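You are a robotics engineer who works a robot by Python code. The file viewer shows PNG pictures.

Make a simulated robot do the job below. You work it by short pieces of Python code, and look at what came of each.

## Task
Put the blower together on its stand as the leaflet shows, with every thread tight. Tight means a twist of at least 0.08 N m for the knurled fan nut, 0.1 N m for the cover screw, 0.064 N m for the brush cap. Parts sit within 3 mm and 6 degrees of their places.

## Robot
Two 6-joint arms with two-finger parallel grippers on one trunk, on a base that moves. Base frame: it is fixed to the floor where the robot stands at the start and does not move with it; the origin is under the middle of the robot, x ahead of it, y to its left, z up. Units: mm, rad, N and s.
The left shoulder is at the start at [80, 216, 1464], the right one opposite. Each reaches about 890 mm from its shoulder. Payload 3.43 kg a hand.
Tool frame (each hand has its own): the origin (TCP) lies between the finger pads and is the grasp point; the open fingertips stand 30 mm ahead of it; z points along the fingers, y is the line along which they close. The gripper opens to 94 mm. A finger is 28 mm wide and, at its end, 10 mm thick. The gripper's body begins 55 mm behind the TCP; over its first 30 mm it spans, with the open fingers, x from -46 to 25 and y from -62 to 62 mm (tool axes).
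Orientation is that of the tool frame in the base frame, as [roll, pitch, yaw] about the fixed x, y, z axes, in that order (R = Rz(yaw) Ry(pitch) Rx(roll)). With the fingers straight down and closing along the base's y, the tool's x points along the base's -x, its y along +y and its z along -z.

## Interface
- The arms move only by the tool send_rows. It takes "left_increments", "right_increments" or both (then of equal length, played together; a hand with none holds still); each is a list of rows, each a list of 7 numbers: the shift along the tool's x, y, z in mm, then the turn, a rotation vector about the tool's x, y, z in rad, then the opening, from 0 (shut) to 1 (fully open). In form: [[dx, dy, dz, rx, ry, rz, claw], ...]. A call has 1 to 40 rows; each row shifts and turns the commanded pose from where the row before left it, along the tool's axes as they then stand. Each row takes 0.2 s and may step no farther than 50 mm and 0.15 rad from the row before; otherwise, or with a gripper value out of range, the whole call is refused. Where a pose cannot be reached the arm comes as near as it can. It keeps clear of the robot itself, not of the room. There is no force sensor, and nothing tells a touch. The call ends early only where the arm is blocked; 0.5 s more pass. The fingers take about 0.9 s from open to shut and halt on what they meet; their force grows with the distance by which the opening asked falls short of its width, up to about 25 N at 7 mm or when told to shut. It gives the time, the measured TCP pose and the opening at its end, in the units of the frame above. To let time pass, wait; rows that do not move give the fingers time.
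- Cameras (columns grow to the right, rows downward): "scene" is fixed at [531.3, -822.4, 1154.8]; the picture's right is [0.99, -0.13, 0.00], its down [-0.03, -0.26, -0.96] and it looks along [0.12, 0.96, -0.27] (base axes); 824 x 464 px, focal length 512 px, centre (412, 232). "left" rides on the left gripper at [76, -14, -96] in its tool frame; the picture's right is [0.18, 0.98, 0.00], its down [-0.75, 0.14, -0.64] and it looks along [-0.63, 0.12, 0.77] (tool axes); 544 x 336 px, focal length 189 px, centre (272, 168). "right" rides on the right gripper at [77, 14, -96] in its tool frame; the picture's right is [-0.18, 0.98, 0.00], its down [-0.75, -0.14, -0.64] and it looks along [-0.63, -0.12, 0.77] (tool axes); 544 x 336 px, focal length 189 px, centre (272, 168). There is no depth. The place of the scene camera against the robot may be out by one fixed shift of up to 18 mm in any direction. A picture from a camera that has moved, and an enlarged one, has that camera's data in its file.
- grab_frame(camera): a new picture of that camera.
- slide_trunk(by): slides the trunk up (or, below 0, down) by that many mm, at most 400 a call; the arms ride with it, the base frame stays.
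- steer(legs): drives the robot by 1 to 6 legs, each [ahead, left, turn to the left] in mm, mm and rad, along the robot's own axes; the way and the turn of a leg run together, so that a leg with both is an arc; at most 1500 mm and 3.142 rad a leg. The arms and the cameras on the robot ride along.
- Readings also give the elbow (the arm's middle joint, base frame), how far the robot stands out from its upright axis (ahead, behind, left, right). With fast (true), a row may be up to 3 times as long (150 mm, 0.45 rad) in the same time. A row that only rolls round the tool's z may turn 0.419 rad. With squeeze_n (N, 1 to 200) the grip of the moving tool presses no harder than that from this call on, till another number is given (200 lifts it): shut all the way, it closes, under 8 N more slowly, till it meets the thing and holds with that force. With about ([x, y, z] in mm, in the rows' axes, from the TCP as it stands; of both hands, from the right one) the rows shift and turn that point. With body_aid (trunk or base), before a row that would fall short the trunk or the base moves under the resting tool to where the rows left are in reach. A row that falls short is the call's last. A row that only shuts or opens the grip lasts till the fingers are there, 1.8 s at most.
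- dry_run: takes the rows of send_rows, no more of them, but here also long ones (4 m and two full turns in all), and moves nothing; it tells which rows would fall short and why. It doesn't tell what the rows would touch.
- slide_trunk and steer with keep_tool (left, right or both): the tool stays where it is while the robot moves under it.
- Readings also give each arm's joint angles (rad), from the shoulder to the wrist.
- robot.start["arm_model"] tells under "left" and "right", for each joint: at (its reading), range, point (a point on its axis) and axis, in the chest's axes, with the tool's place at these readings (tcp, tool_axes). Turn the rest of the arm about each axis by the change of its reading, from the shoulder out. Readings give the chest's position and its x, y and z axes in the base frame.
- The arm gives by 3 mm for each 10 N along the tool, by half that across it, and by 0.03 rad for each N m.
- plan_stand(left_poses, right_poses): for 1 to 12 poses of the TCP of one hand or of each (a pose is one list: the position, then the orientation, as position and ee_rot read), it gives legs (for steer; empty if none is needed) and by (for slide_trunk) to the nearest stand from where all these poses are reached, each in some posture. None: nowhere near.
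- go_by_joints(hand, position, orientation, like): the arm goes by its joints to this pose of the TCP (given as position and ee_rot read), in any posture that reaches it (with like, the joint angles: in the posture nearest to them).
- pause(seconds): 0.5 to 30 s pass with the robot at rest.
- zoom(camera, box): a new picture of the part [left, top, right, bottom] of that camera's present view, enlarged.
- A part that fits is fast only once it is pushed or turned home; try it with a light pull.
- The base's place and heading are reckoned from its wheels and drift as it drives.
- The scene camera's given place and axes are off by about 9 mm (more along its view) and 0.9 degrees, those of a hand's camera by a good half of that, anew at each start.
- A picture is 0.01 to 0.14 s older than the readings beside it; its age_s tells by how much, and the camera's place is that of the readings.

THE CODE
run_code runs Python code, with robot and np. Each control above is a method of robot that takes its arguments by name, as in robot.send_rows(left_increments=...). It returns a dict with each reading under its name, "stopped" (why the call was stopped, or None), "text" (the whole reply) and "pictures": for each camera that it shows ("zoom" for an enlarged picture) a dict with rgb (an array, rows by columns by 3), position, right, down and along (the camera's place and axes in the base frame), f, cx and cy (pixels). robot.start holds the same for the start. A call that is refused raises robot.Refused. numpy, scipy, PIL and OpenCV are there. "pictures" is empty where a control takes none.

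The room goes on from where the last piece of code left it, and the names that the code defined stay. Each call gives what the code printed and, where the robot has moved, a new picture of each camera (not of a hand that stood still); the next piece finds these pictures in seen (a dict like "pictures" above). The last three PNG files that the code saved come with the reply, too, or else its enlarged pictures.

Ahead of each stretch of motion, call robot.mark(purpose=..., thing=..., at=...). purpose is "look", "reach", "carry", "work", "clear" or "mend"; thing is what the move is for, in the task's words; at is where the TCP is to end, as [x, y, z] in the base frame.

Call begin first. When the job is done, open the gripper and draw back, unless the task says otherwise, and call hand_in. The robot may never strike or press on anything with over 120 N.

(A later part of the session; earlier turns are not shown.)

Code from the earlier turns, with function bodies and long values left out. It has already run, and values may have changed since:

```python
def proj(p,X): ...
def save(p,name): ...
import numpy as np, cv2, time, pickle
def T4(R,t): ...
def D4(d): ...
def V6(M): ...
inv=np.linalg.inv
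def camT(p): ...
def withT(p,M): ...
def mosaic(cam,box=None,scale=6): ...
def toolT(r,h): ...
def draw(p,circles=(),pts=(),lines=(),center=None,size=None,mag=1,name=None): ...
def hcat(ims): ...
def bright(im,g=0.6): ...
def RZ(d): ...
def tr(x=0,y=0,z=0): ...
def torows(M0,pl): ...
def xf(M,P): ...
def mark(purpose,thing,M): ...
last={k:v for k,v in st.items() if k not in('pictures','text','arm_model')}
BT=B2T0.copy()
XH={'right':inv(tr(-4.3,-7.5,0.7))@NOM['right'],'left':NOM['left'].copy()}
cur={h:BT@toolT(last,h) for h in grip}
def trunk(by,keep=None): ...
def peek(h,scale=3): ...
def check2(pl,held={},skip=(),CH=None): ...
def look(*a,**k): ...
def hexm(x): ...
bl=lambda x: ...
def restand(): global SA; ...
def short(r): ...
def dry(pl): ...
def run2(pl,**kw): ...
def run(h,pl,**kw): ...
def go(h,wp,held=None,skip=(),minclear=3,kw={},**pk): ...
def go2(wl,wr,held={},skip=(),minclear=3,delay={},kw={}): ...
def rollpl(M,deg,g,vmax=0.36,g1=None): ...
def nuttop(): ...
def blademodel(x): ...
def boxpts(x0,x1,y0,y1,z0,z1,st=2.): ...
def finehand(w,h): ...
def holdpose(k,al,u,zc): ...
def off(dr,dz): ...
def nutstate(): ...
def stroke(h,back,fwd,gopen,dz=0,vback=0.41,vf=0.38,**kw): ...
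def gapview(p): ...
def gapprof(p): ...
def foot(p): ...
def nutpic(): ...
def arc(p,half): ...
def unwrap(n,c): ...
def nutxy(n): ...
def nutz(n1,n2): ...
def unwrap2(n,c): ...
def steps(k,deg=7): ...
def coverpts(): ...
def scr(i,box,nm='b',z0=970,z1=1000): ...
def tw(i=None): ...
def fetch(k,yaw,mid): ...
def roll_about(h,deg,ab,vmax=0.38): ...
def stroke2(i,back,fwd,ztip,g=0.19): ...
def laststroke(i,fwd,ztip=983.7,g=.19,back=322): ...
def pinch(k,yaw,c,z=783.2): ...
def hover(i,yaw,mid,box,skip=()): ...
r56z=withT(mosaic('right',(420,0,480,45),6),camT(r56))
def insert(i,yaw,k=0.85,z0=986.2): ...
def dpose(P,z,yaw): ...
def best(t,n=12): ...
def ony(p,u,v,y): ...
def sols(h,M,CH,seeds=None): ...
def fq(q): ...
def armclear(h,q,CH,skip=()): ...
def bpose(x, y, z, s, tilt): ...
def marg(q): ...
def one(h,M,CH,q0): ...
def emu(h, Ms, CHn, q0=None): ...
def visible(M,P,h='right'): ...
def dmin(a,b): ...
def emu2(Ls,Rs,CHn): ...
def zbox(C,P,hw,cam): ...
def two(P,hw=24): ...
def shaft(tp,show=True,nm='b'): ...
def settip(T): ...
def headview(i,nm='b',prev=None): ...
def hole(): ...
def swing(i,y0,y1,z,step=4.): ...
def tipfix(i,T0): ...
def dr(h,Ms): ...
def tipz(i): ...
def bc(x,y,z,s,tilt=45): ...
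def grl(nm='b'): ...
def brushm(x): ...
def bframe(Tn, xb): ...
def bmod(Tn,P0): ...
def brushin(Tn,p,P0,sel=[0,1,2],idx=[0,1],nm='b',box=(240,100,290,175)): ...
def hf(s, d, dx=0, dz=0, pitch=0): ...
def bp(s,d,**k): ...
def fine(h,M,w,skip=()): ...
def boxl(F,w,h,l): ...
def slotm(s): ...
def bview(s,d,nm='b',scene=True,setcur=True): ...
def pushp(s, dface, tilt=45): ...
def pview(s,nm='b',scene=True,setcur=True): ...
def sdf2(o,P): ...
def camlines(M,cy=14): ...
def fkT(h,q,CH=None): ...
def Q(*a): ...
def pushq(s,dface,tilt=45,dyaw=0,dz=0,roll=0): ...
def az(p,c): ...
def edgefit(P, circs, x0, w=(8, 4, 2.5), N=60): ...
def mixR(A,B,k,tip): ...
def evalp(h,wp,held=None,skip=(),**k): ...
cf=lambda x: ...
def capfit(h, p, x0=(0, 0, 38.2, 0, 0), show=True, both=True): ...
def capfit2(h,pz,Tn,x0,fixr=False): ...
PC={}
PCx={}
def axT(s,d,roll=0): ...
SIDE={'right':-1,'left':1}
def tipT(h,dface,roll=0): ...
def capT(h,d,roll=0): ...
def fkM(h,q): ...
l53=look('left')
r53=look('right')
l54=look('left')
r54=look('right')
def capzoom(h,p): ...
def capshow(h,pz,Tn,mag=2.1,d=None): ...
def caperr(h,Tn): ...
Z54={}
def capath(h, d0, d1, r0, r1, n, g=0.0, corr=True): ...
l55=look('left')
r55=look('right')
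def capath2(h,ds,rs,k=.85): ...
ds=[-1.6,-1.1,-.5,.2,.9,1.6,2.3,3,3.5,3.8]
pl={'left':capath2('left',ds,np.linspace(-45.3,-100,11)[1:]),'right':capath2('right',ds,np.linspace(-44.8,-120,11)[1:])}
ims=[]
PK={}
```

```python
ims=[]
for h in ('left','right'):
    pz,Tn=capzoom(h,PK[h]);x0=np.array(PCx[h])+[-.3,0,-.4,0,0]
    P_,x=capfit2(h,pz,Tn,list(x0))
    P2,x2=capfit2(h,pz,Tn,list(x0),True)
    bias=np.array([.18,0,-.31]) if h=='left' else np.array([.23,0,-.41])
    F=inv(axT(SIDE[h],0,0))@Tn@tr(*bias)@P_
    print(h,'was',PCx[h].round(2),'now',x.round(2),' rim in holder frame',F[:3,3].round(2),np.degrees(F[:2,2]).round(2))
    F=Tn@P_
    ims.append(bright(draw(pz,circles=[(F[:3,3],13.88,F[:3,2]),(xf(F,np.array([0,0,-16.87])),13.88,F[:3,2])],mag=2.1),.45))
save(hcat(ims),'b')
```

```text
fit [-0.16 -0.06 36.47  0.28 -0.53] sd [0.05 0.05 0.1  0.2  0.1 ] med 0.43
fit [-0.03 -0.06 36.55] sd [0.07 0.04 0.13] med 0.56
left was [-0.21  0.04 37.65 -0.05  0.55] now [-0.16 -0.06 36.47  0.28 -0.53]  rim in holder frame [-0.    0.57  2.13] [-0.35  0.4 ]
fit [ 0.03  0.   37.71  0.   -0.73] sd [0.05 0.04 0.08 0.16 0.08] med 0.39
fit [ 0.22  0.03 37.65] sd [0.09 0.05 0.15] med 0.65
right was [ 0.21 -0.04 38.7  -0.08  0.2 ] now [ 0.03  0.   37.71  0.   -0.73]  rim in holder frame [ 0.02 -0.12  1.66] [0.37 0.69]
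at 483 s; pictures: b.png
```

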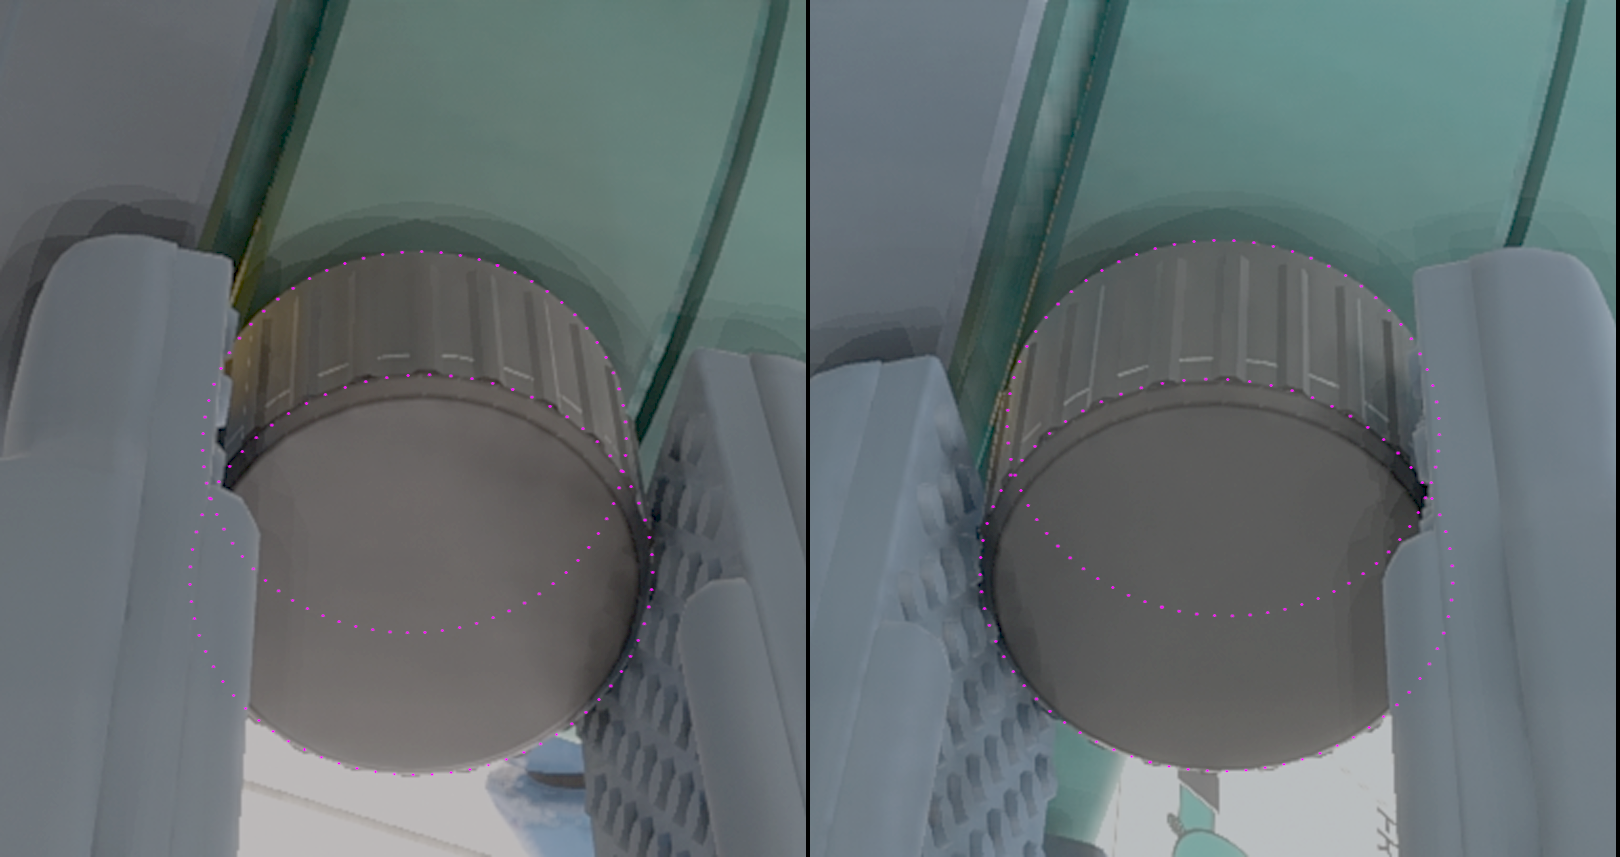

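```python
mark('work','brush caps',cur['right'])
pl={'left':rollpl(cur['left'],222,0.,.36),'right':rollpl(cur['right'],206,0.,.34)}
print({k:len(v) for k,v in pl.items()})
print(check2(pl,{},('brushM','holders')))
BI={'left':np.array([.18,0,-.31]),'right':np.array([.23,0,-.41])}
XC={'left':np.array([-.16,-.06,36.47,.28,-.53]),'right':np.array([.03,0,37.71,0,-.73])}
PZ={}
def capstate(hs=('left','right'),show=True,tag=None):
    ims=[];out={}
    for h in hs:
        p_,Tn=peek(h);pz,Tn=capzoom(h,p_);PK[h]=p_;PZ[h]=pz
        if tag: globals()[h[0]+tag]=p_;globals()[h[0]+tag+'z']=pz
        # start value: cap on the holder axis at the last known depth
        A=inv(Tn)@axT(SIDE[h],DEP[h],0);x0=list(A[:3,3]-BI[h])+[0,0]
        pt=withT(pz,inv(Tn)@camT(pz))
        def cf(x):
            c=np.array(x[:3]);e3=A[:3,2];e1=np.cross([0,1,0],e3);e1/=np.linalg.norm(e1);e2=np.cross(e3,e1)
            rng=(-40,50) if h=='left' else (-50,40);rb=(-50,45) if h=='left' else (-45,50)
            return [(0,c,13.88,e1,e2,*rng),(0,c-16.87*e3,13.88,e1,e2,*rng),(0,c-16.87*e3,13.88,e1,e2,180+rb[0],180+rb[1])]
        x=edgefit([pt],cf,x0[:3],w=(6,4,2.5,2),N=50)
        c=xf(inv(axT(SIDE[h],0,0))@Tn,x+BI[h]);E=inv(axT(SIDE[h],0,0))@Tn@tr(0,0,30);d=V6(inv(cur[h])@Tn)
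        print(h,'cap rim (up,side,in)',c.round(2),'tips',E[:3,3].round(2),'roll %.1f'%np.degrees(np.arctan2(E[1,0],E[0,0])),'twist %.4f'%d[5],'w',last[h+'_grip_width'])
        cw=xf(Tn,x);z=axT(SIDE[h],0)[:3,2];out[h]=(c,E,Tn)
        ims.append(bright(draw(pz,circles=[(cw,13.88,z),(cw-16.87*z,13.88,z)],mag=2.1),.45))
    save(hcat(ims),'b');return out
DEP={'left':2.5,'right':2.3}
if dry(pl): run2(pl)
o=capstate(tag='56')
```

```text
{'left': 12, 'right': 12}
left rows 12 unreach [] q_end [-0.07  0.22  0.    0.79  1.6  -1.53 -1.12] maxdq 0.35 
  near {('hand', 'tube'): (9.1, 0), ('hand', 'cup'): (1.3, 11), ('hand', 'driver'): (18.9, 0), ('hand', 'driverH'): (16.0, 11), ('arm', 'driverH'): (23.9, 10)}
right rows 12 unreach [] q_end [ 0.41  0.32  0.    0.63  1.33 -1.89  2.42] maxdq 0.33 
  near {('hand', 'tube'): (8.7, 1), ('hand', 'cup'): (1.0, 9), ('hand', 'block'): (24.0, 2)}
arms apart 90.0 10
(True, 1.0)
t 485.9 left read p=[ -0.49  76.26 841.97] zaxis=[-0.01  -1.     0.005] yaw=-91.05 w 26.5
t 485.9 right read p=[ -0.91 -77.12 843.84] zaxis=[ 0.01   1.    -0.001] yaw=-91.54 w 26.3
loc n 140 med 0.109 sd [0.06 0.04 0.05]
left seen p=[ -0.01  76.25 841.95] zaxis=[-0.01  -1.     0.002] yaw=-90.76 diff(tool) [ 0.9  -0.47  0.02] [-0.001 -0.005  0.004]
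fit [-1.76  1.07 38.9 ] sd [0.23 0.12 0.45] med 1.3
left cap rim (up,side,in) [-0.13 -1.26  5.07] tips [-0.09  0.69 -3.52] roll 122.2 twist 0.0037 w 26.5
loc n 133 med 0.089 sd [0.08 0.06 0.08]
right seen p=[ -1.47 -76.37 842.3 ] zaxis=[ 0.012  1.    -0.   ] yaw=-90.94 diff(tool) [-0.46 -0.15 -0.53] [-0.001 -0.003 -0.013]
fit [ 0.14  0.02 37.56] sd [0.05 0.03 0.09] med 0.42
right cap rim (up,side,in) [0.2  0.26 2.13] tips [ 0.19 -0.1  -5.02] roll 85.3 twist -0.0126 w 26.3
at 486 s; pictures: scene, right, left, a.png, b.png
```

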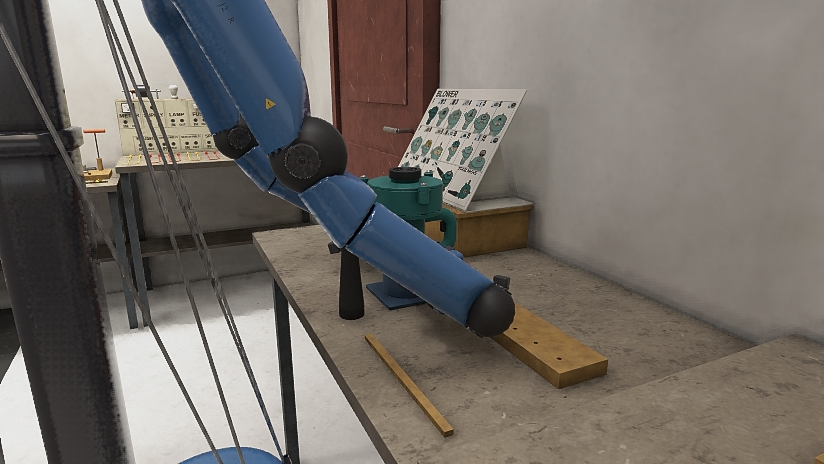

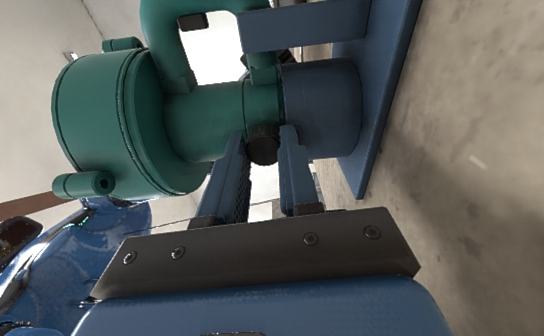

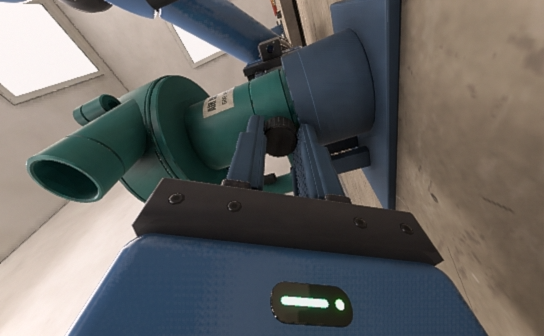

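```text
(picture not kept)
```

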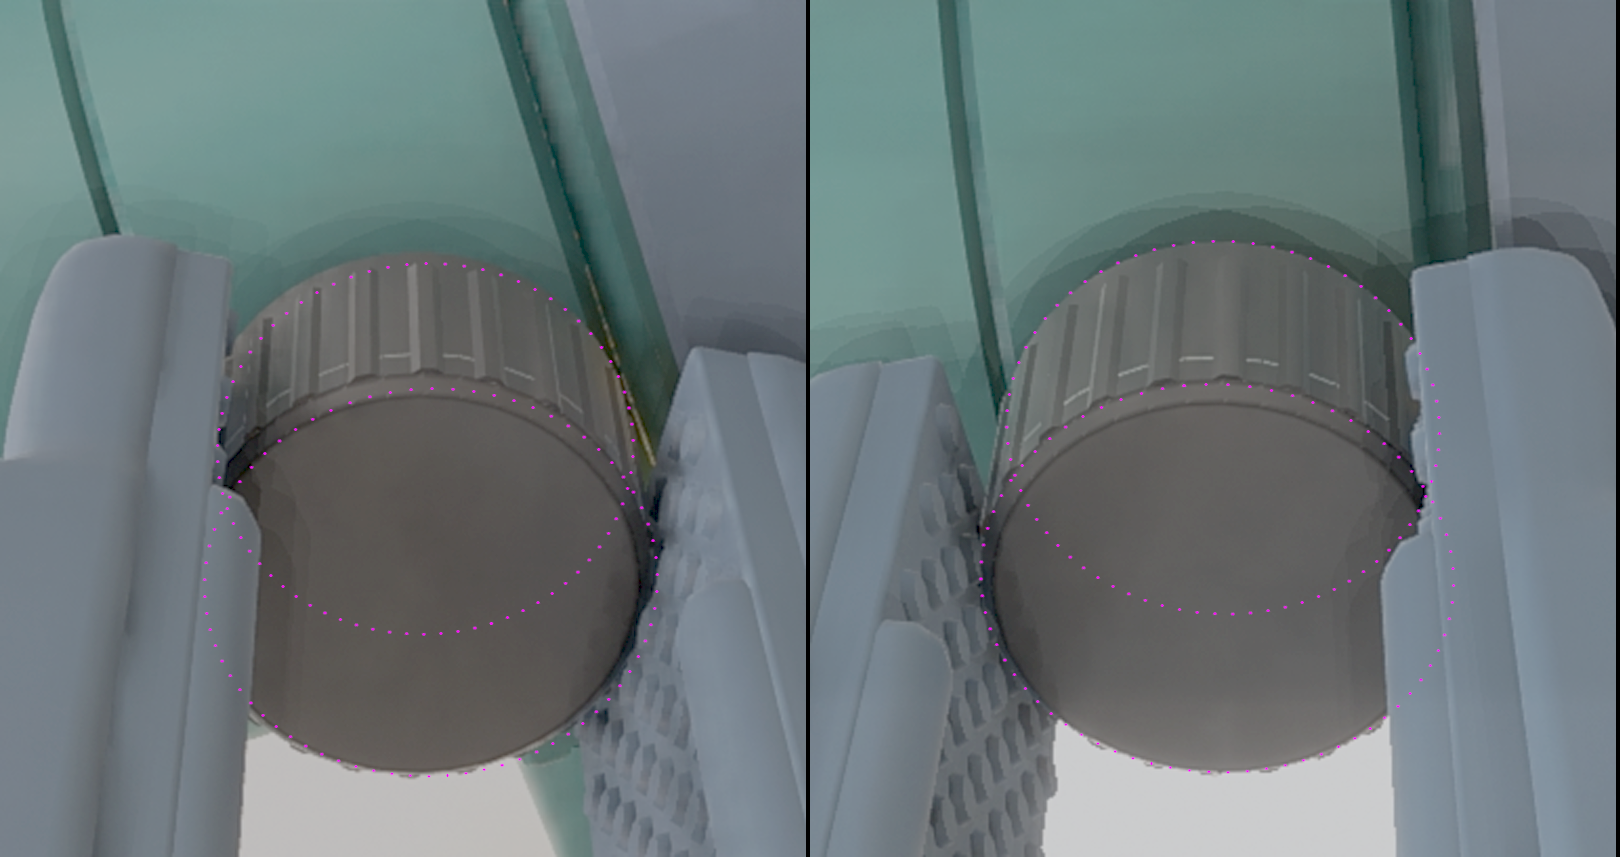

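```python
GO=.385
pl={'left':[(cur['left'],GO)]+rollpl(cur['left'],-222,GO,.41),'right':[(cur['right'],GO)]+rollpl(cur['right'],-206,GO,.385)}
print({k:len(v) for k,v in pl.items()})
if dry(pl): run2(pl)
HOFF={'left':np.array([0,.55,0]),'right':np.zeros(3)}
def capstate(hs=('left','right'),show=True,tag=None):
    ims=[];out={}
    for h in hs:
        p_,Tn=peek(h);pz,Tn=capzoom(h,p_);PK[h]=p_;PZ[h]=pz
        if tag: globals()[h[0]+tag]=p_;globals()[h[0]+tag+'z']=pz
        A=inv(Tn)@axT(SIDE[h],DEP[h],0)@tr(*HOFF[h]);x0=list(A[:3,3]-BI[h])
        pt=withT(pz,inv(Tn)@camT(pz))
        def cf(x):
            c=np.array(x[:3]);e3=A[:3,2];e1=np.cross([0,1,0],e3);e1/=np.linalg.norm(e1);e2=np.cross(e3,e1)
            rng=(-40,50) if h=='left' else (-50,40);rb=(-50,45) if h=='left' else (-45,50)
            return [(0,c,13.88,e1,e2,*rng),(0,c-16.87*e3,13.88,e1,e2,*rng),(0,c-16.87*e3,13.88,e1,e2,180+rb[0],180+rb[1])]
        x=edgefit([pt],cf,x0,w=(4,3,2.5,2),N=50)
        c=xf(inv(axT(SIDE[h],0,0))@Tn,x+BI[h]);E=inv(axT(SIDE[h],0,0))@Tn@tr(0,0,30);d=V6(inv(cur[h])@Tn)
        print(h,'cap rim (up,side,in)',c.round(2),'in tool',(x+BI[h]).round(2),'tips',E[:3,3].round(2),'roll %.1f'%np.degrees(np.arctan2(E[1,0],E[0,0])),'twist %.4f'%d[5],'w',last[h+'_grip_width'])
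        cw=xf(Tn,x);z=axT(SIDE[h],0)[:3,2];out[h]=(c,E,Tn,x+BI[h])
        ims.append(bright(draw(pz,circles=[(cw,13.88,z),(cw-16.87*z,13.88,z)],mag=2.1),.45))
    save(hcat(ims),'b');return out
DEP={'left':2.6,'right':2.3}
o=capstate(tag='57')
```

```text
{'left': 12, 'right': 12}
t 489.4 left read p=[ -0.4   76.23 841.77] zaxis=[-0.012 -1.    -0.   ] yaw=-90.71 w 37.1
t 489.4 right read p=[  0.3  -77.62 843.54] zaxis=[0.015 1.    0.001] yaw=89.26 w 36.6
loc n 56 med 0.068 sd [0.07 0.08 0.06]
left seen p=[  0.15  76.18 841.81] zaxis=[-0.013 -1.    -0.003] yaw=-91.61 diff(tool) [-0.8  -0.36  0.09] [0.003 0.002 0.001]
fit [-0.    0.49 36.46] sd [0.05 0.03 0.1 ] med 0.42
left cap rim (up,side,in) [0.06 0.33 2.69] in tool [ 0.18  0.49 36.15] tips [-0.37  0.6  -3.45] roll -99.9 twist 0.0009 w 37.1
loc n 192 med 0.114 sd [0.05 0.06 0.04]
right seen p=[ -0.96 -75.62 842.43] zaxis=[0.015 1.    0.002] yaw=89.34 diff(tool) [-0.14  0.2   0.22] [-0.001 -0.001 -0.006]
fit [ 0.41 -0.16 36.84] sd [0.08 0.05 0.13] med 0.62
right cap rim (up,side,in) [-0.06  0.02  2.16] in tool [ 0.64 -0.16 36.43] tips [ 0.38  0.49 -4.27] roll -120.3 twist -0.0059 w 36.6
at 489 s; pictures: scene, right, left, a.png, b.png
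```

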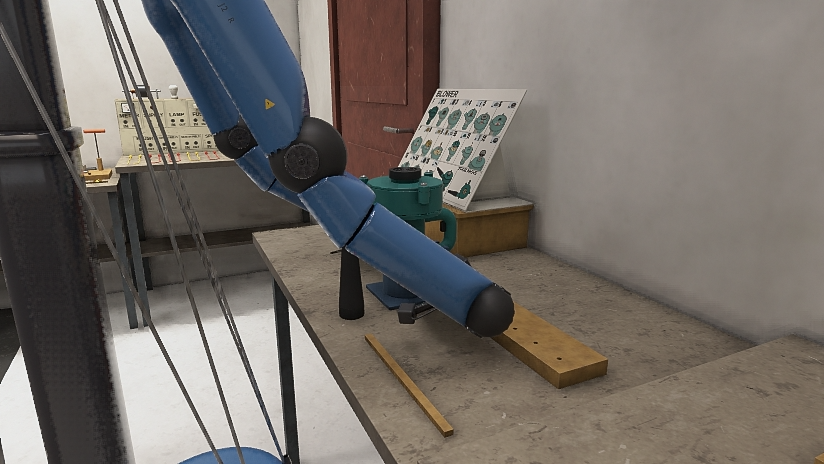

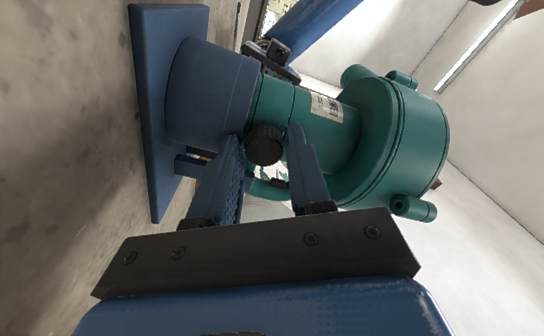

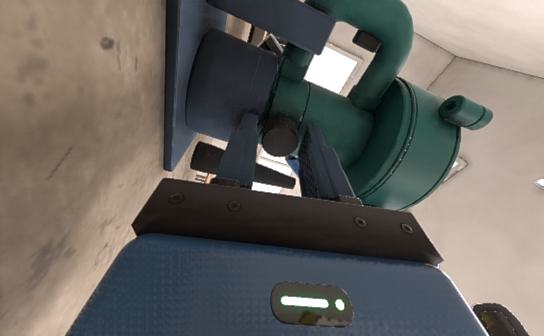

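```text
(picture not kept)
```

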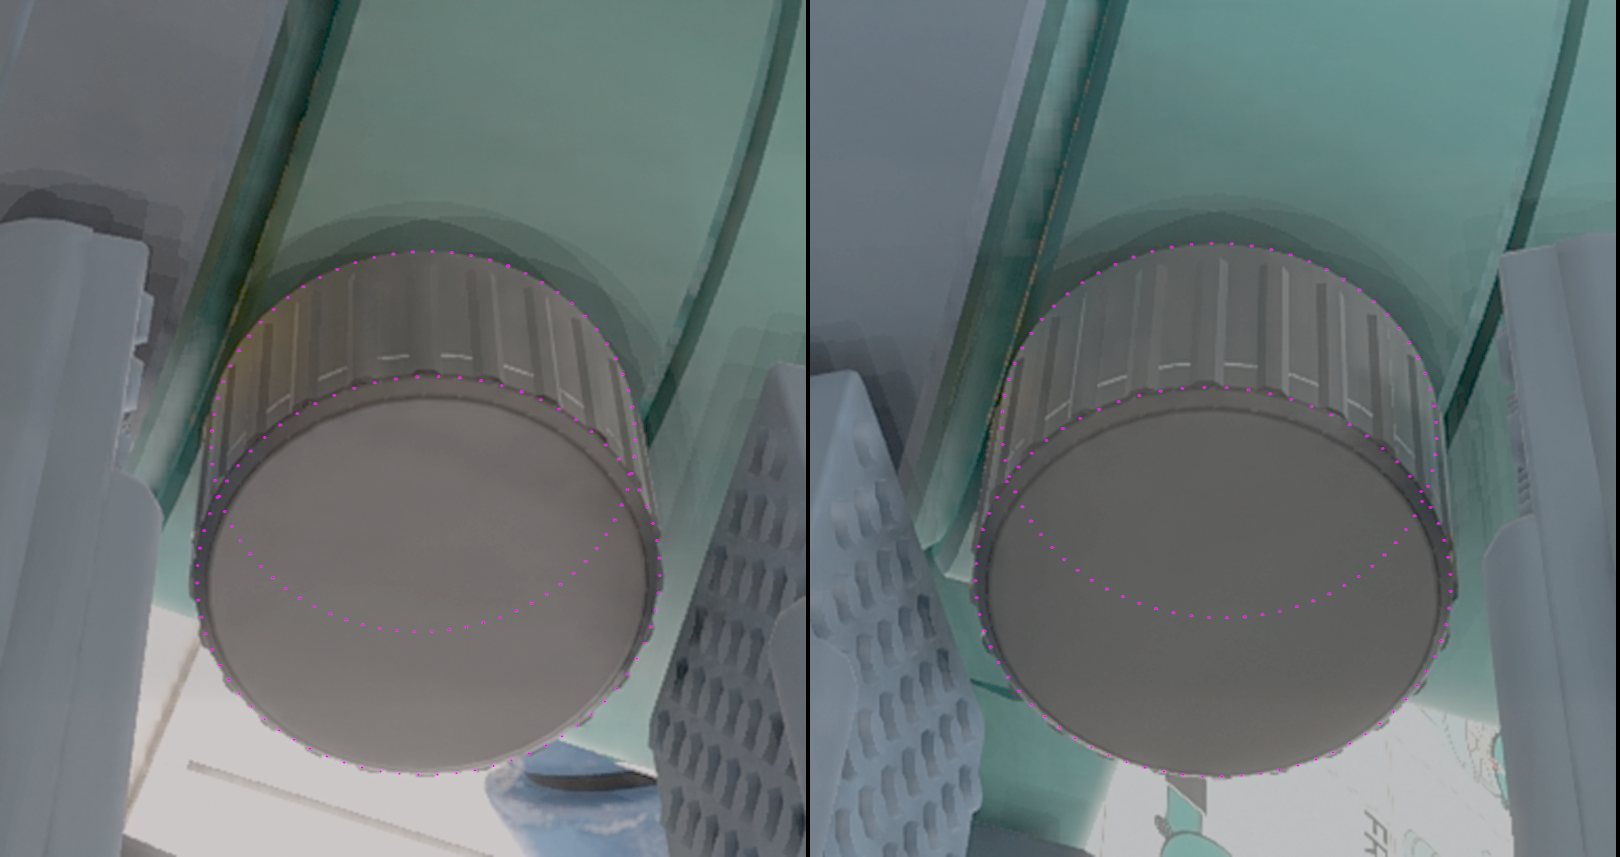

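```python
ANG={'left':222,'right':206}
def capstroke(hs=('left','right'),first=False,sq=12,fw=None,bk=None):
    pl={}
    for h in hs:
        M=cur[h];v=[];b=(bk or ANG)[h];f=(fw or ANG)[h]
        if not first: v=[(M,GO)]+rollpl(M,-b,GO,np.radians(b)/np.ceil(np.radians(max((bk or ANG).values()))/.41)*1.0001);M=v[-1][0]
        v+=[(M,0.)]+rollpl(M,f,0.,np.radians(f)/np.ceil(np.radians(max((fw or ANG).values()))/.36)*1.0001);pl[h]=v
    print({k:len(v) for k,v in pl.items()})
    if dry(pl): return run2(pl,squeeze_n=sq)
capstroke(first=True)
DEP={'left':3.3,'right':2.8}
o=capstate(tag='58')
```

```text
{'left': 13, 'right': 13}
t 493.4 left read p=[ -0.82  74.58 840.87] zaxis=[-0.008 -1.     0.001] yaw=-90.57 w 26.9
t 493.4 right read p=[ -1.18 -75.36 842.54] zaxis=[ 0.009  1.    -0.002] yaw=-92.38 w 26.7
loc n 141 med 0.102 sd [0.05 0.04 0.05]
left seen p=[ -0.2   75.38 841.81] zaxis=[-0.01  -1.    -0.002] yaw=-90.43 diff(tool) [ 1.13 -0.45  0.89] [-0.004 -0.003  0.008]
fit [-0.48 -0.1  36.47] sd [0.08 0.05 0.15] med 0.62
left cap rim (up,side,in) [-0.1   0.64  3.51] in tool [-0.3  -0.1  36.16] tips [-0.34  0.86 -2.65] roll 122.4 twist 0.0077 w 26.9
loc n 131 med 0.076 sd [0.07 0.05 0.07]
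right seen p=[ -1.04 -74.97 842.39] zaxis=[ 0.012  1.    -0.003] yaw=-92.72 diff(tool) [-0.05 -0.2   0.87] [-0.003 -0.002 -0.001]
fit [ 0.08  0.07 36.48] sd [0.08 0.05 0.13] med 0.59
right cap rim (up,side,in) [0.15 0.63 2.45] in tool [ 0.31  0.07 36.07] tips [ 0.21  0.33 -3.62] roll 85.9 twist -0.0011 w 26.7
at 493 s; pictures: scene, right, left, a.png, b.png
```

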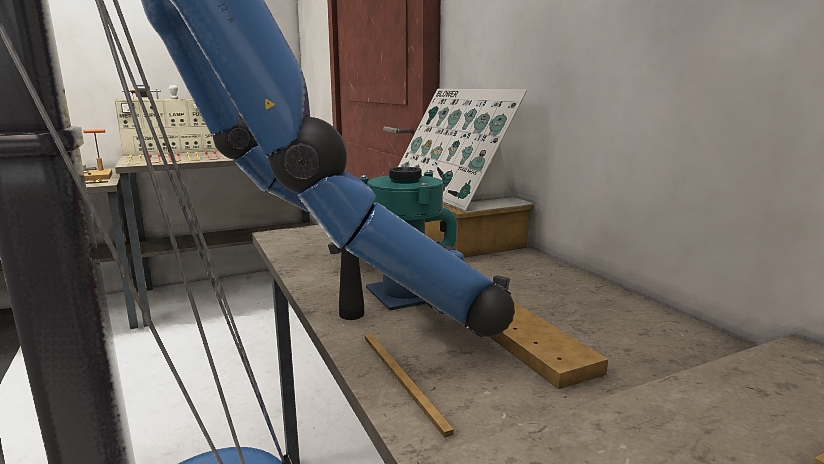

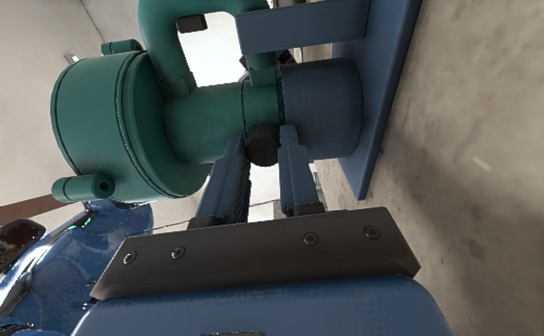

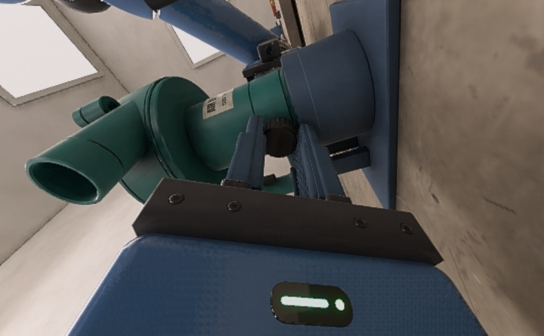

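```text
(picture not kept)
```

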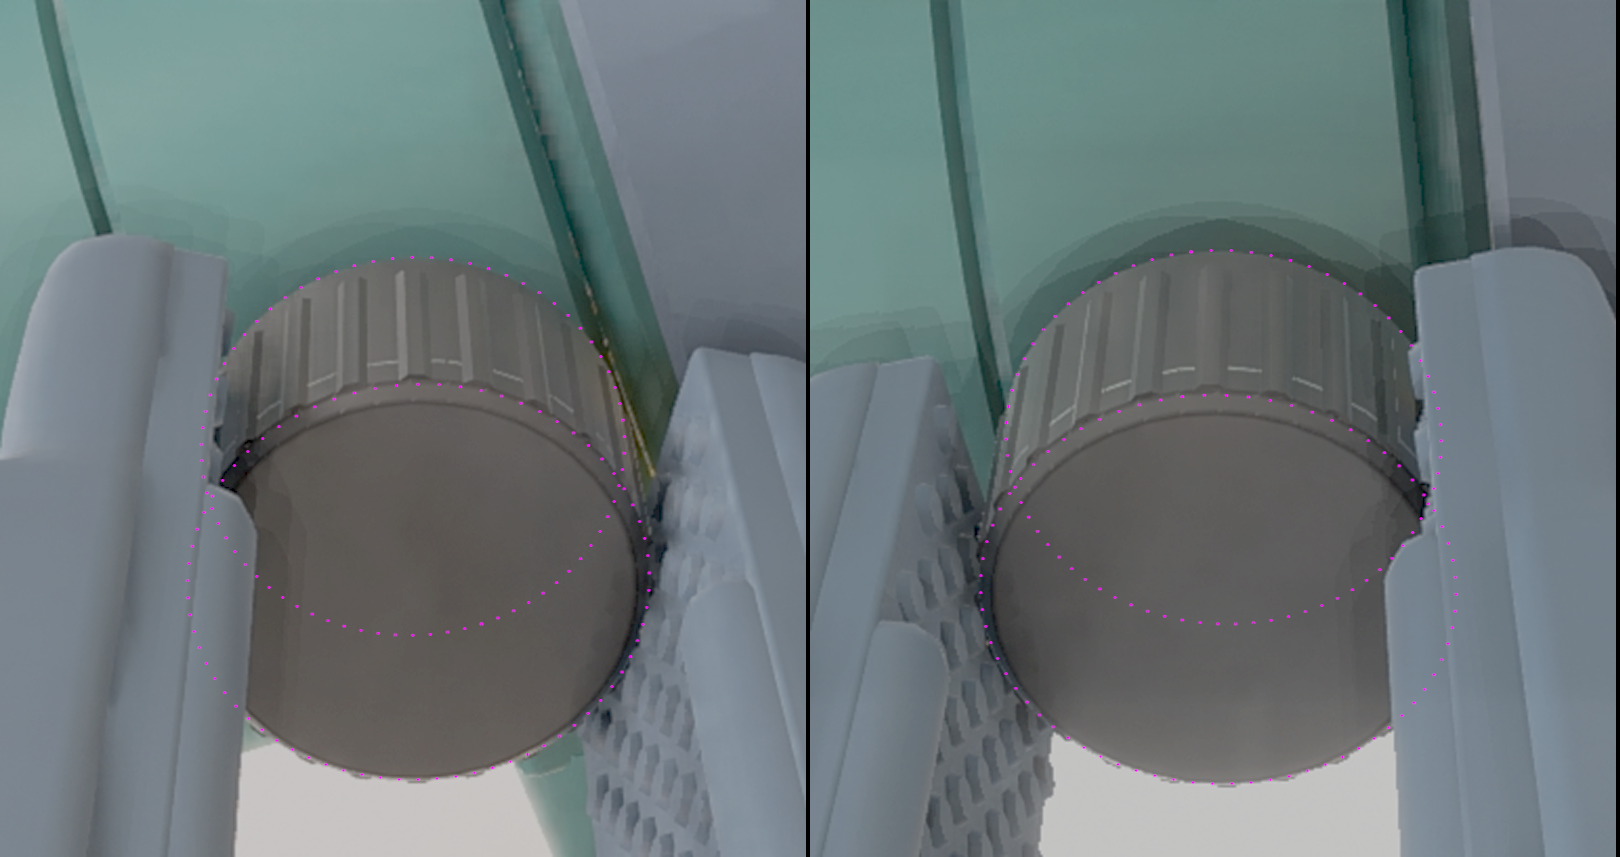

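```python
from scipy.ndimage import map_coordinates,gaussian_filter1d
def ribs(h,pz,c):
    Tn=camT(pz)@inv(XH[h]);a=np.arange(-45,45,.25);zs=np.arange(-15.5,-3,.25)
    A,Z=np.meshgrid(np.radians(a),zs);P=np.stack([c[0]+14.0*np.cos(A),c[1]+14.0*np.sin(A),c[2]+Z],-1)
    uv=proj(pz,xf(Tn,P.reshape(-1,3))).reshape(A.shape+(2,))
    I=map_coordinates(pz['rgb'].astype(float).mean(2),[uv[...,1]-.5,uv[...,0]-.5],order=1)
    s=I.mean(0);s=s-gaussian_filter1d(s,30);g=np.abs(np.gradient(gaussian_filter1d(s,1.5)))
    # light dashes: vertical high-pass
    D=(I-gaussian_filter1d(I,3,axis=0));k=D.clip(0).mean(1)[:20].argmax();d=D[max(0,k-1):k+2].max(0)
    ph=lambda y:np.degrees(np.angle((np.hanning(len(a))*(y-y.mean())*np.exp(1j*np.radians(a)*24)).sum()))/24
    return round(ph(d),2),round(ph(g),2)
HIST={'left':[],'right':[]}
def rec(o):
    for h in o:
        HIST[h].append((round(float(o[h][0][2]),2),ribs(h,PZ[h],o[h][3]-BI[h]),round(float(V6(inv(cur[h])@o[h][2])[5]),4)));print(h,HIST[h])
print(ribs('left',l56z,XC['left'][:3]),ribs('right',r56z,[.14,.02,37.56]))
rec(o)
capstroke()
DEP={'left':3.9,'right':3.2}
o=capstate(tag='59');rec(o)
```

```text
(np.float64(-2.89), np.float64(3.31)) (np.float64(-7.45), np.float64(-0.33))
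left [(3.51, (np.float64(-5.16), np.float64(0.6)), 0.0077)]
right [(2.45, (np.float64(3.03), np.float64(-4.74)), -0.0011)]
{'left': 25, 'right': 25}
t 500.7 left read p=[ -0.35  74.74 841.17] zaxis=[-0.012 -1.    -0.002] yaw=-90.48 w 27.1
t 500.7 right read p=[ -1.21 -75.45 842.44] zaxis=[ 0.009  1.    -0.   ] yaw=-90.79 w 27.6
loc n 145 med 0.116 sd [0.06 0.04 0.06]
left seen p=[  0.24  75.63 842.13] zaxis=[-0.013 -1.    -0.003] yaw=-90.48 diff(tool) [ 0.58 -0.49  0.63] [-0.004  0.     0.008]
fit [-0.12 -0.05 37.55] sd [0.12 0.07 0.22] med 0.79
left cap rim (up,side,in) [-0.06  0.57  4.33] in tool [ 0.06 -0.05 37.24] tips [-0.05  0.5  -2.91] roll 122.4 twist 0.0077 w 27.1
loc n 131 med 0.082 sd [0.07 0.06 0.08]
right seen p=[ -0.99 -75.06 842.35] zaxis=[ 0.01   1.    -0.001] yaw=-91.63 diff(tool) [-0.   -0.17  0.79] [-0.002 -0.004 -0.005]
fit [-0.57  0.67 37.93] sd [0.23 0.11 0.37] med 1.24
right cap rim (up,side,in) [-0.49  0.02  3.81] in tool [-0.34  0.67 37.52] tips [ 0.21  0.33 -3.71] roll 85.7 twist -0.0052 w 27.6
left [(3.51, (np.float64(-5.16), np.float64(0.6)), 0.0077), (4.33, (np.float64(6.49), np.float64(-2.57)), 0.0077)]
right [(2.45, (np.float64(3.03), np.float64(-4.74)), -0.0011), (3.81, (np.float64(-4.35), np.float64(1.04)), -0.0052)]
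at 501 s; pictures: scene, a.png, b.png
```

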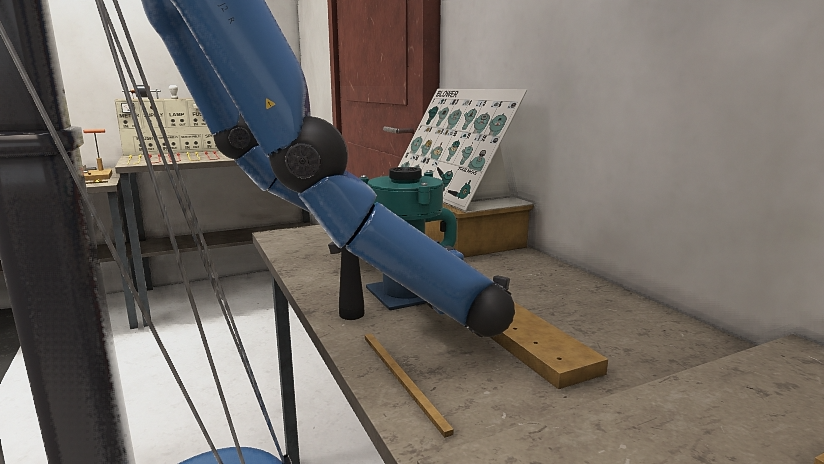

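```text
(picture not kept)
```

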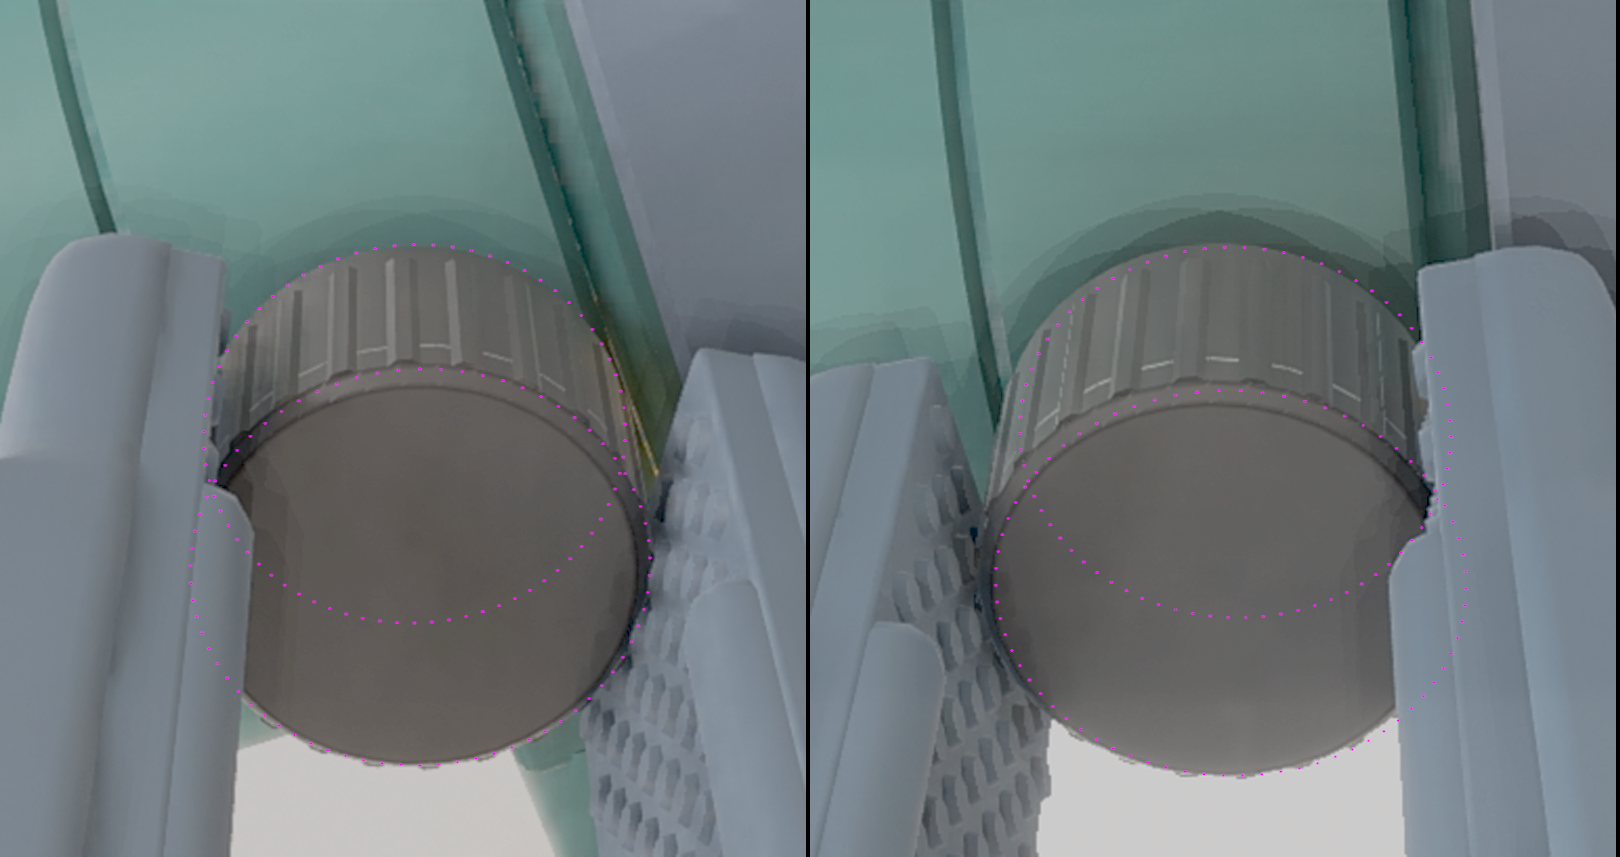

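```python
HOFF={'left':np.array([-.05,.57,0]),'right':np.array([.15,.55,0])}
HIST['left'].pop();HIST['right'].pop()
DEP={'left':4.2,'right':3.1}
o=capstate(tag='59');rec(o)
```

```text
loc n 135 med 0.124 sd [0.07 0.05 0.07]
left seen p=[  0.26  75.62 842.12] zaxis=[-0.013 -1.    -0.003] yaw=-90.49 diff(tool) [ 0.57 -0.46  0.65] [-0.004  0.     0.008]
fit [-0.13 -0.05 37.56] sd [0.12 0.07 0.22] med 0.8
left cap rim (up,side,in) [-0.07  0.54  4.35] in tool [ 0.05 -0.05 37.25] tips [-0.06  0.48 -2.89] roll 122.4 twist 0.0077 w 27.1
loc n 130 med 0.081 sd [0.07 0.06 0.08]
right seen p=[ -0.99 -75.06 842.35] zaxis=[ 0.01   1.    -0.001] yaw=-91.59 diff(tool) [-0.   -0.17  0.78] [-0.002 -0.004 -0.005]
fit [ 0.4   0.08 36.91] sd [0.11 0.06 0.16] med 0.69
right cap rim (up,side,in) [0.17 0.94 2.8 ] in tool [ 0.63  0.08 36.5 ] tips [ 0.21  0.32 -3.71] roll 85.7 twist -0.0052 w 27.6
left [(3.51, (np.float64(-5.16), np.float64(0.6)), 0.0077), (4.35, (np.float64(6.48), np.float64(-2.54)), 0.0077)]
right [(2.45, (np.float64(3.03), np.float64(-4.74)), -0.0011), (2.8, (np.float64(-1.42), np.float64(5.38)), -0.0052)]
at 501 s; pictures: a.png, b.png
```

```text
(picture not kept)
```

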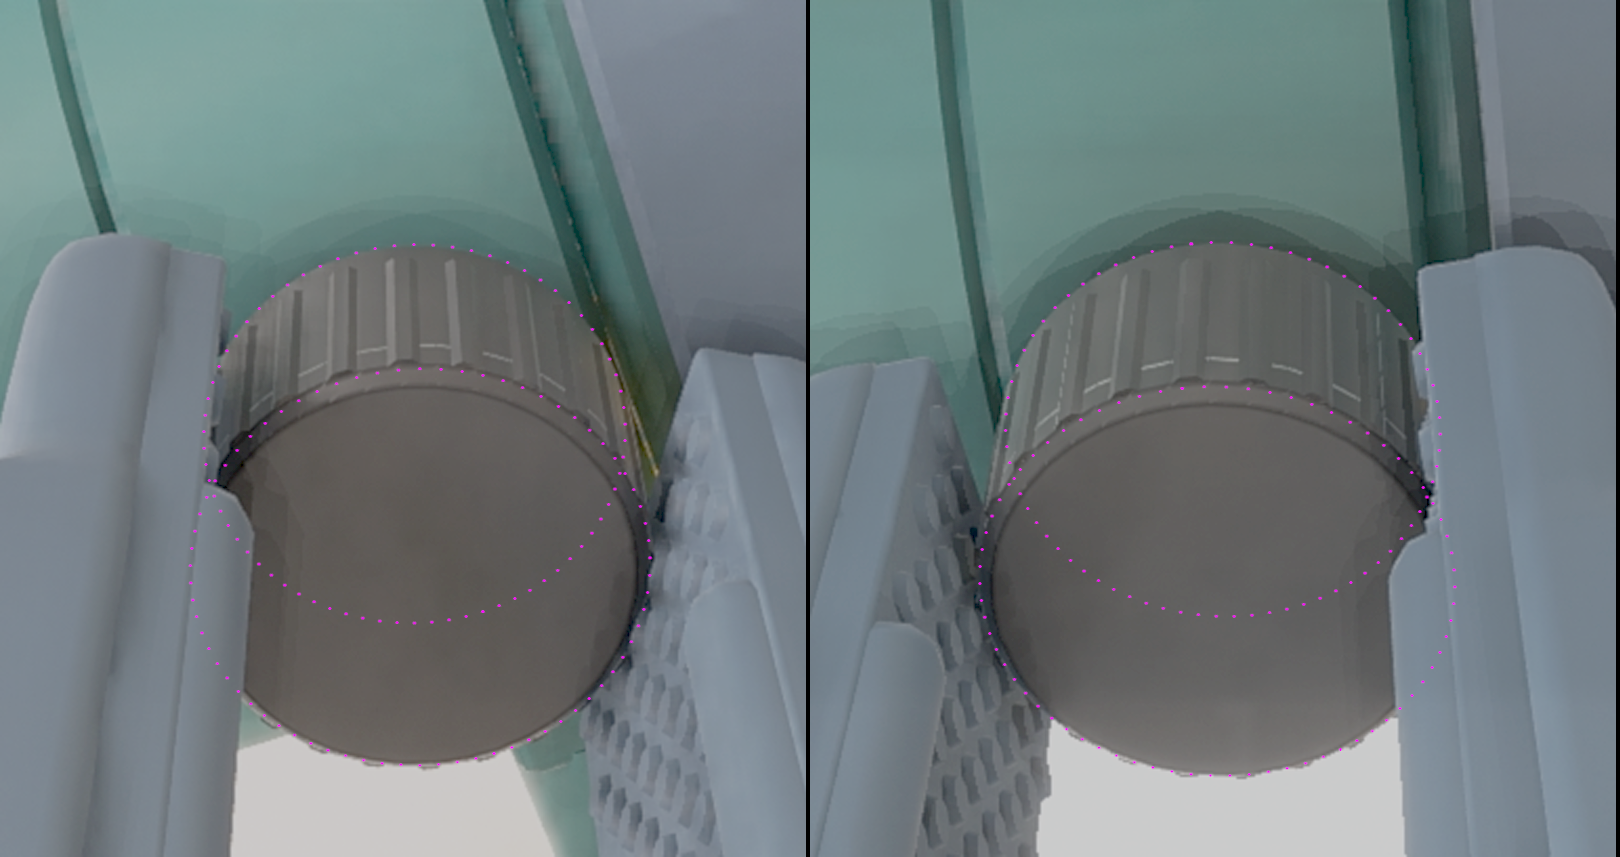

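```python
def nxt(o,tag,hs=('left','right'),adv=.6):
    for h in hs: HOFF[h]=np.array([*o[h][0][:2],0]);DEP[h]=o[h][0][2]+adv
    o2=capstate(hs,tag=tag);rec(o2);o.update(o2);return o
capstroke()
o=nxt(o,'60')
```

```text
{'left': 25, 'right': 25}
t 507.9 left read p=[  1.07  75.23 842.27] zaxis=[-0.012 -1.     0.   ] yaw=-90.69 w 27.1
t 507.9 right read p=[ -0.74 -75.61 842.54] zaxis=[ 0.014  1.    -0.   ] yaw=-91.10 w 27.0
loc n 153 med 0.123 sd [0.06 0.04 0.06]
left seen p=[  0.79  75.4  842.36] zaxis=[-0.012 -1.    -0.001] yaw=-90.58 diff(tool) [-0.01 -0.39  0.86] [-0.003 -0.001  0.01 ]
fit [ 0.43  0.03 38.15] sd [0.11 0.06 0.21] med 0.74
left cap rim (up,side,in) [-0.14  0.42  5.16] in tool [ 0.61  0.03 37.84] tips [ 0.22 -0.06 -2.68] roll 122.6 twist 0.0100 w 27.1
loc n 132 med 0.084 sd [0.07 0.06 0.08]
right seen p=[ -0.66 -75.13 842.35] zaxis=[0.012 1.    0.   ] yaw=-90.60 diff(tool) [ 0.33 -0.14  0.72] [-0.    -0.002 -0.001]
fit [-0.05  0.13 37.67] sd [0.1  0.06 0.16] med 0.66
right cap rim (up,side,in) [0.14 0.89 3.48] in tool [ 0.18  0.13 37.26] tips [ 0.26  0.71 -3.77] roll 86.0 twist -0.0006 w 27.0
left [(3.51, (np.float64(-5.16), np.float64(0.6)), 0.0077), (4.35, (np.float64(6.48), np.float64(-2.54)), 0.0077), (5.16, (np.float64(3.57), np.float64(-5.6)), 0.01)]
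right [(2.45, (np.float64(3.03), np.float64(-4.74)), -0.0011), (2.8, (np.float64(-1.42), np.float64(5.38)), -0.0052), (3.48, (np.float64(-6.85), np.float64(0.98)), -0.0006)]
at 508 s; pictures: scene, a.png, b.png
```

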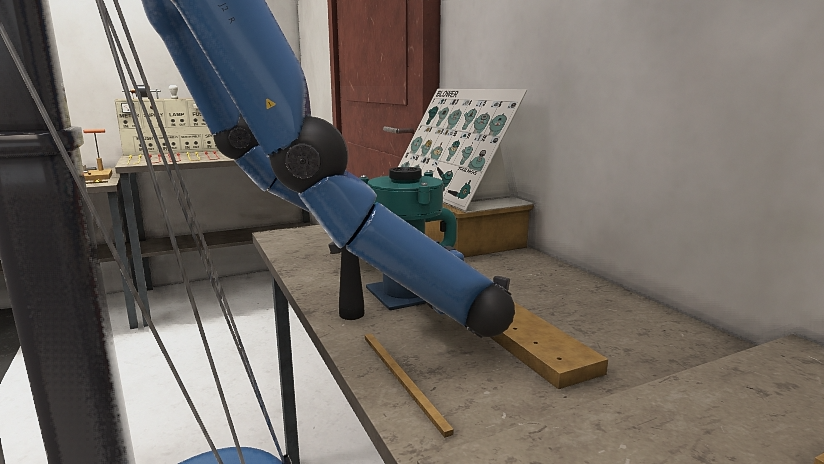

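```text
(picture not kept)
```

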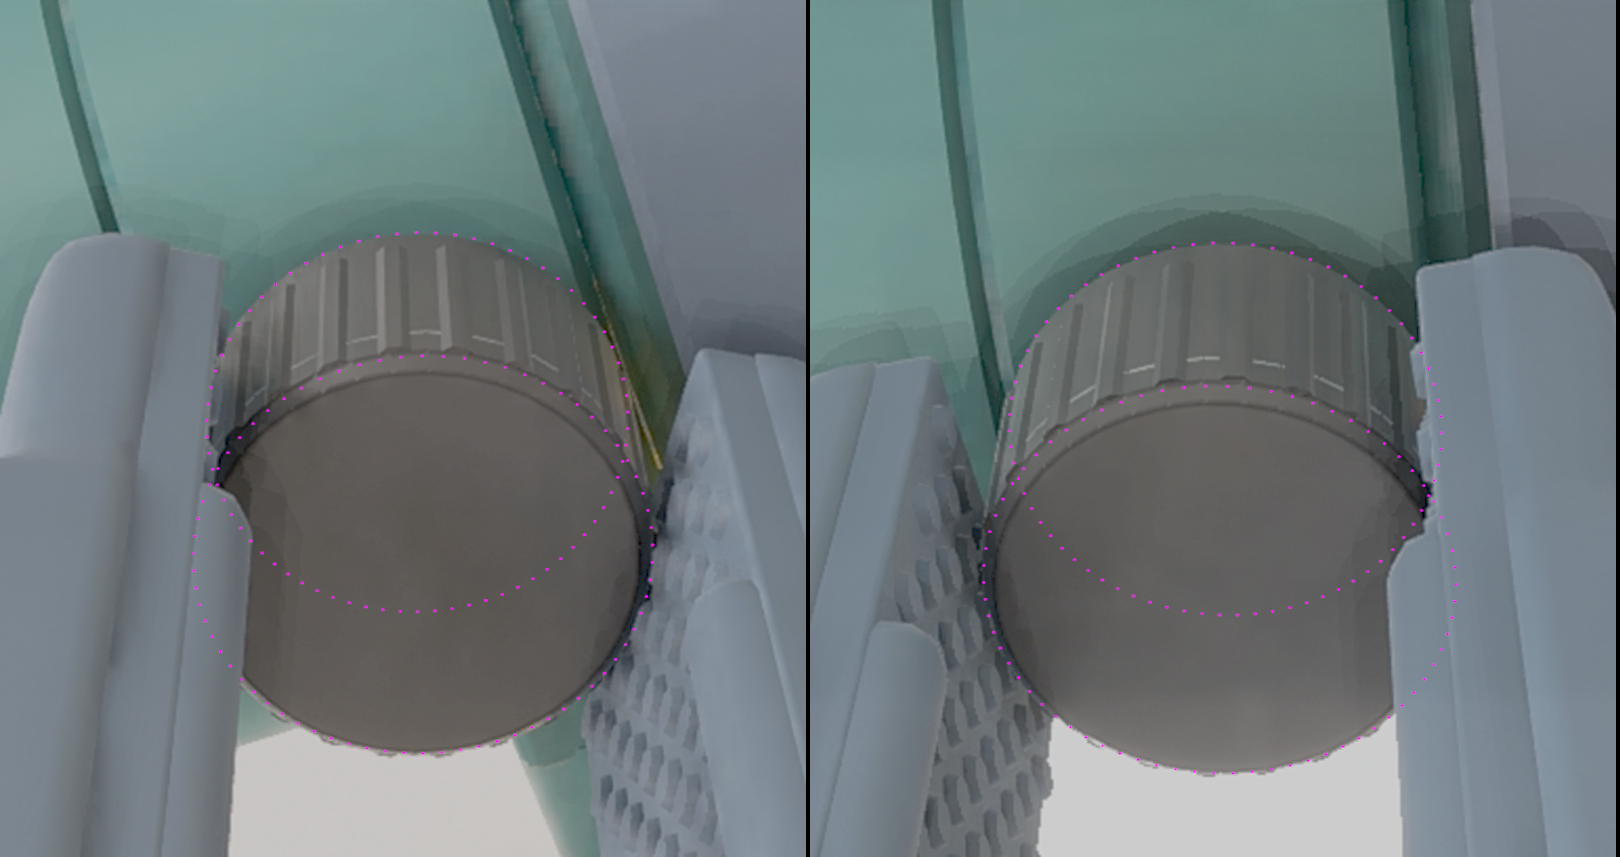

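```python
capstroke()
o=nxt(o,'61')
```

```text
{'left': 25, 'right': 25}
t 515.0 left read p=[  0.92  74.44 842.07] zaxis=[-0.009 -1.     0.002] yaw=-90.68 w 27.1
t 515.0 right read p=[ -0.71 -75.51 842.54] zaxis=[ 0.012  1.    -0.005] yaw=-95.21 w 27.0
loc n 124 med 0.12 sd [0.07 0.05 0.06]
left seen p=[  0.1   75.6  842.12] zaxis=[-0.012 -1.     0.002] yaw=-90.85 diff(tool) [ 0.71 -0.55  0.67] [-0.    -0.003 -0.001]
fit [ 0.11  0.09 38.76] sd [0.16 0.09 0.3 ] med 0.9
left cap rim (up,side,in) [-0.14  0.81  5.58] in tool [ 0.29  0.09 38.45] tips [ 0.07  0.63 -2.87] roll 121.9 twist -0.0011 w 27.1
loc n 134 med 0.084 sd [0.07 0.06 0.08]
right seen p=[ -0.46 -75.14 842.4 ] zaxis=[ 0.013  1.    -0.003] yaw=-93.37 diff(tool) [ 0.53 -0.18  0.71] [-0.004 -0.002  0.001]
fit [ 0.06  0.1  38.21] sd [0.17 0.1  0.25] med 0.9
right cap rim (up,side,in) [0.1  1.21 4.01] in tool [ 0.29  0.1  37.8 ] tips [ 0.21  0.92 -3.78] roll 86.1 twist 0.0010 w 27.0
left [(3.51, (np.float64(-5.16), np.float64(0.6)), 0.0077), (4.35, (np.float64(6.48), np.float64(-2.54)), 0.0077), (5.16, (np.float64(3.57), np.float64(-5.6)), 0.01), (5.58, (np.float64(3.15), np.float64(-5.92)), -0.0011)]
right [(2.45, (np.float64(3.03), np.float64(-4.74)), -0.0011), (2.8, (np.float64(-1.42), np.float64(5.38)), -0.0052), (3.48, (np.float64(-6.85), np.float64(0.98)), -0.0006), (4.01, (np.float64(4.23), np.float64(-3.78)), 0.001)]
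at 515 s; pictures: scene, a.png, b.png
```

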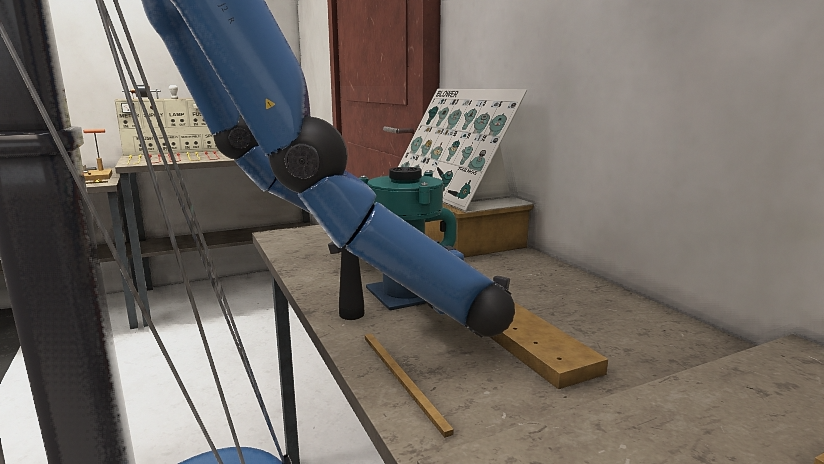

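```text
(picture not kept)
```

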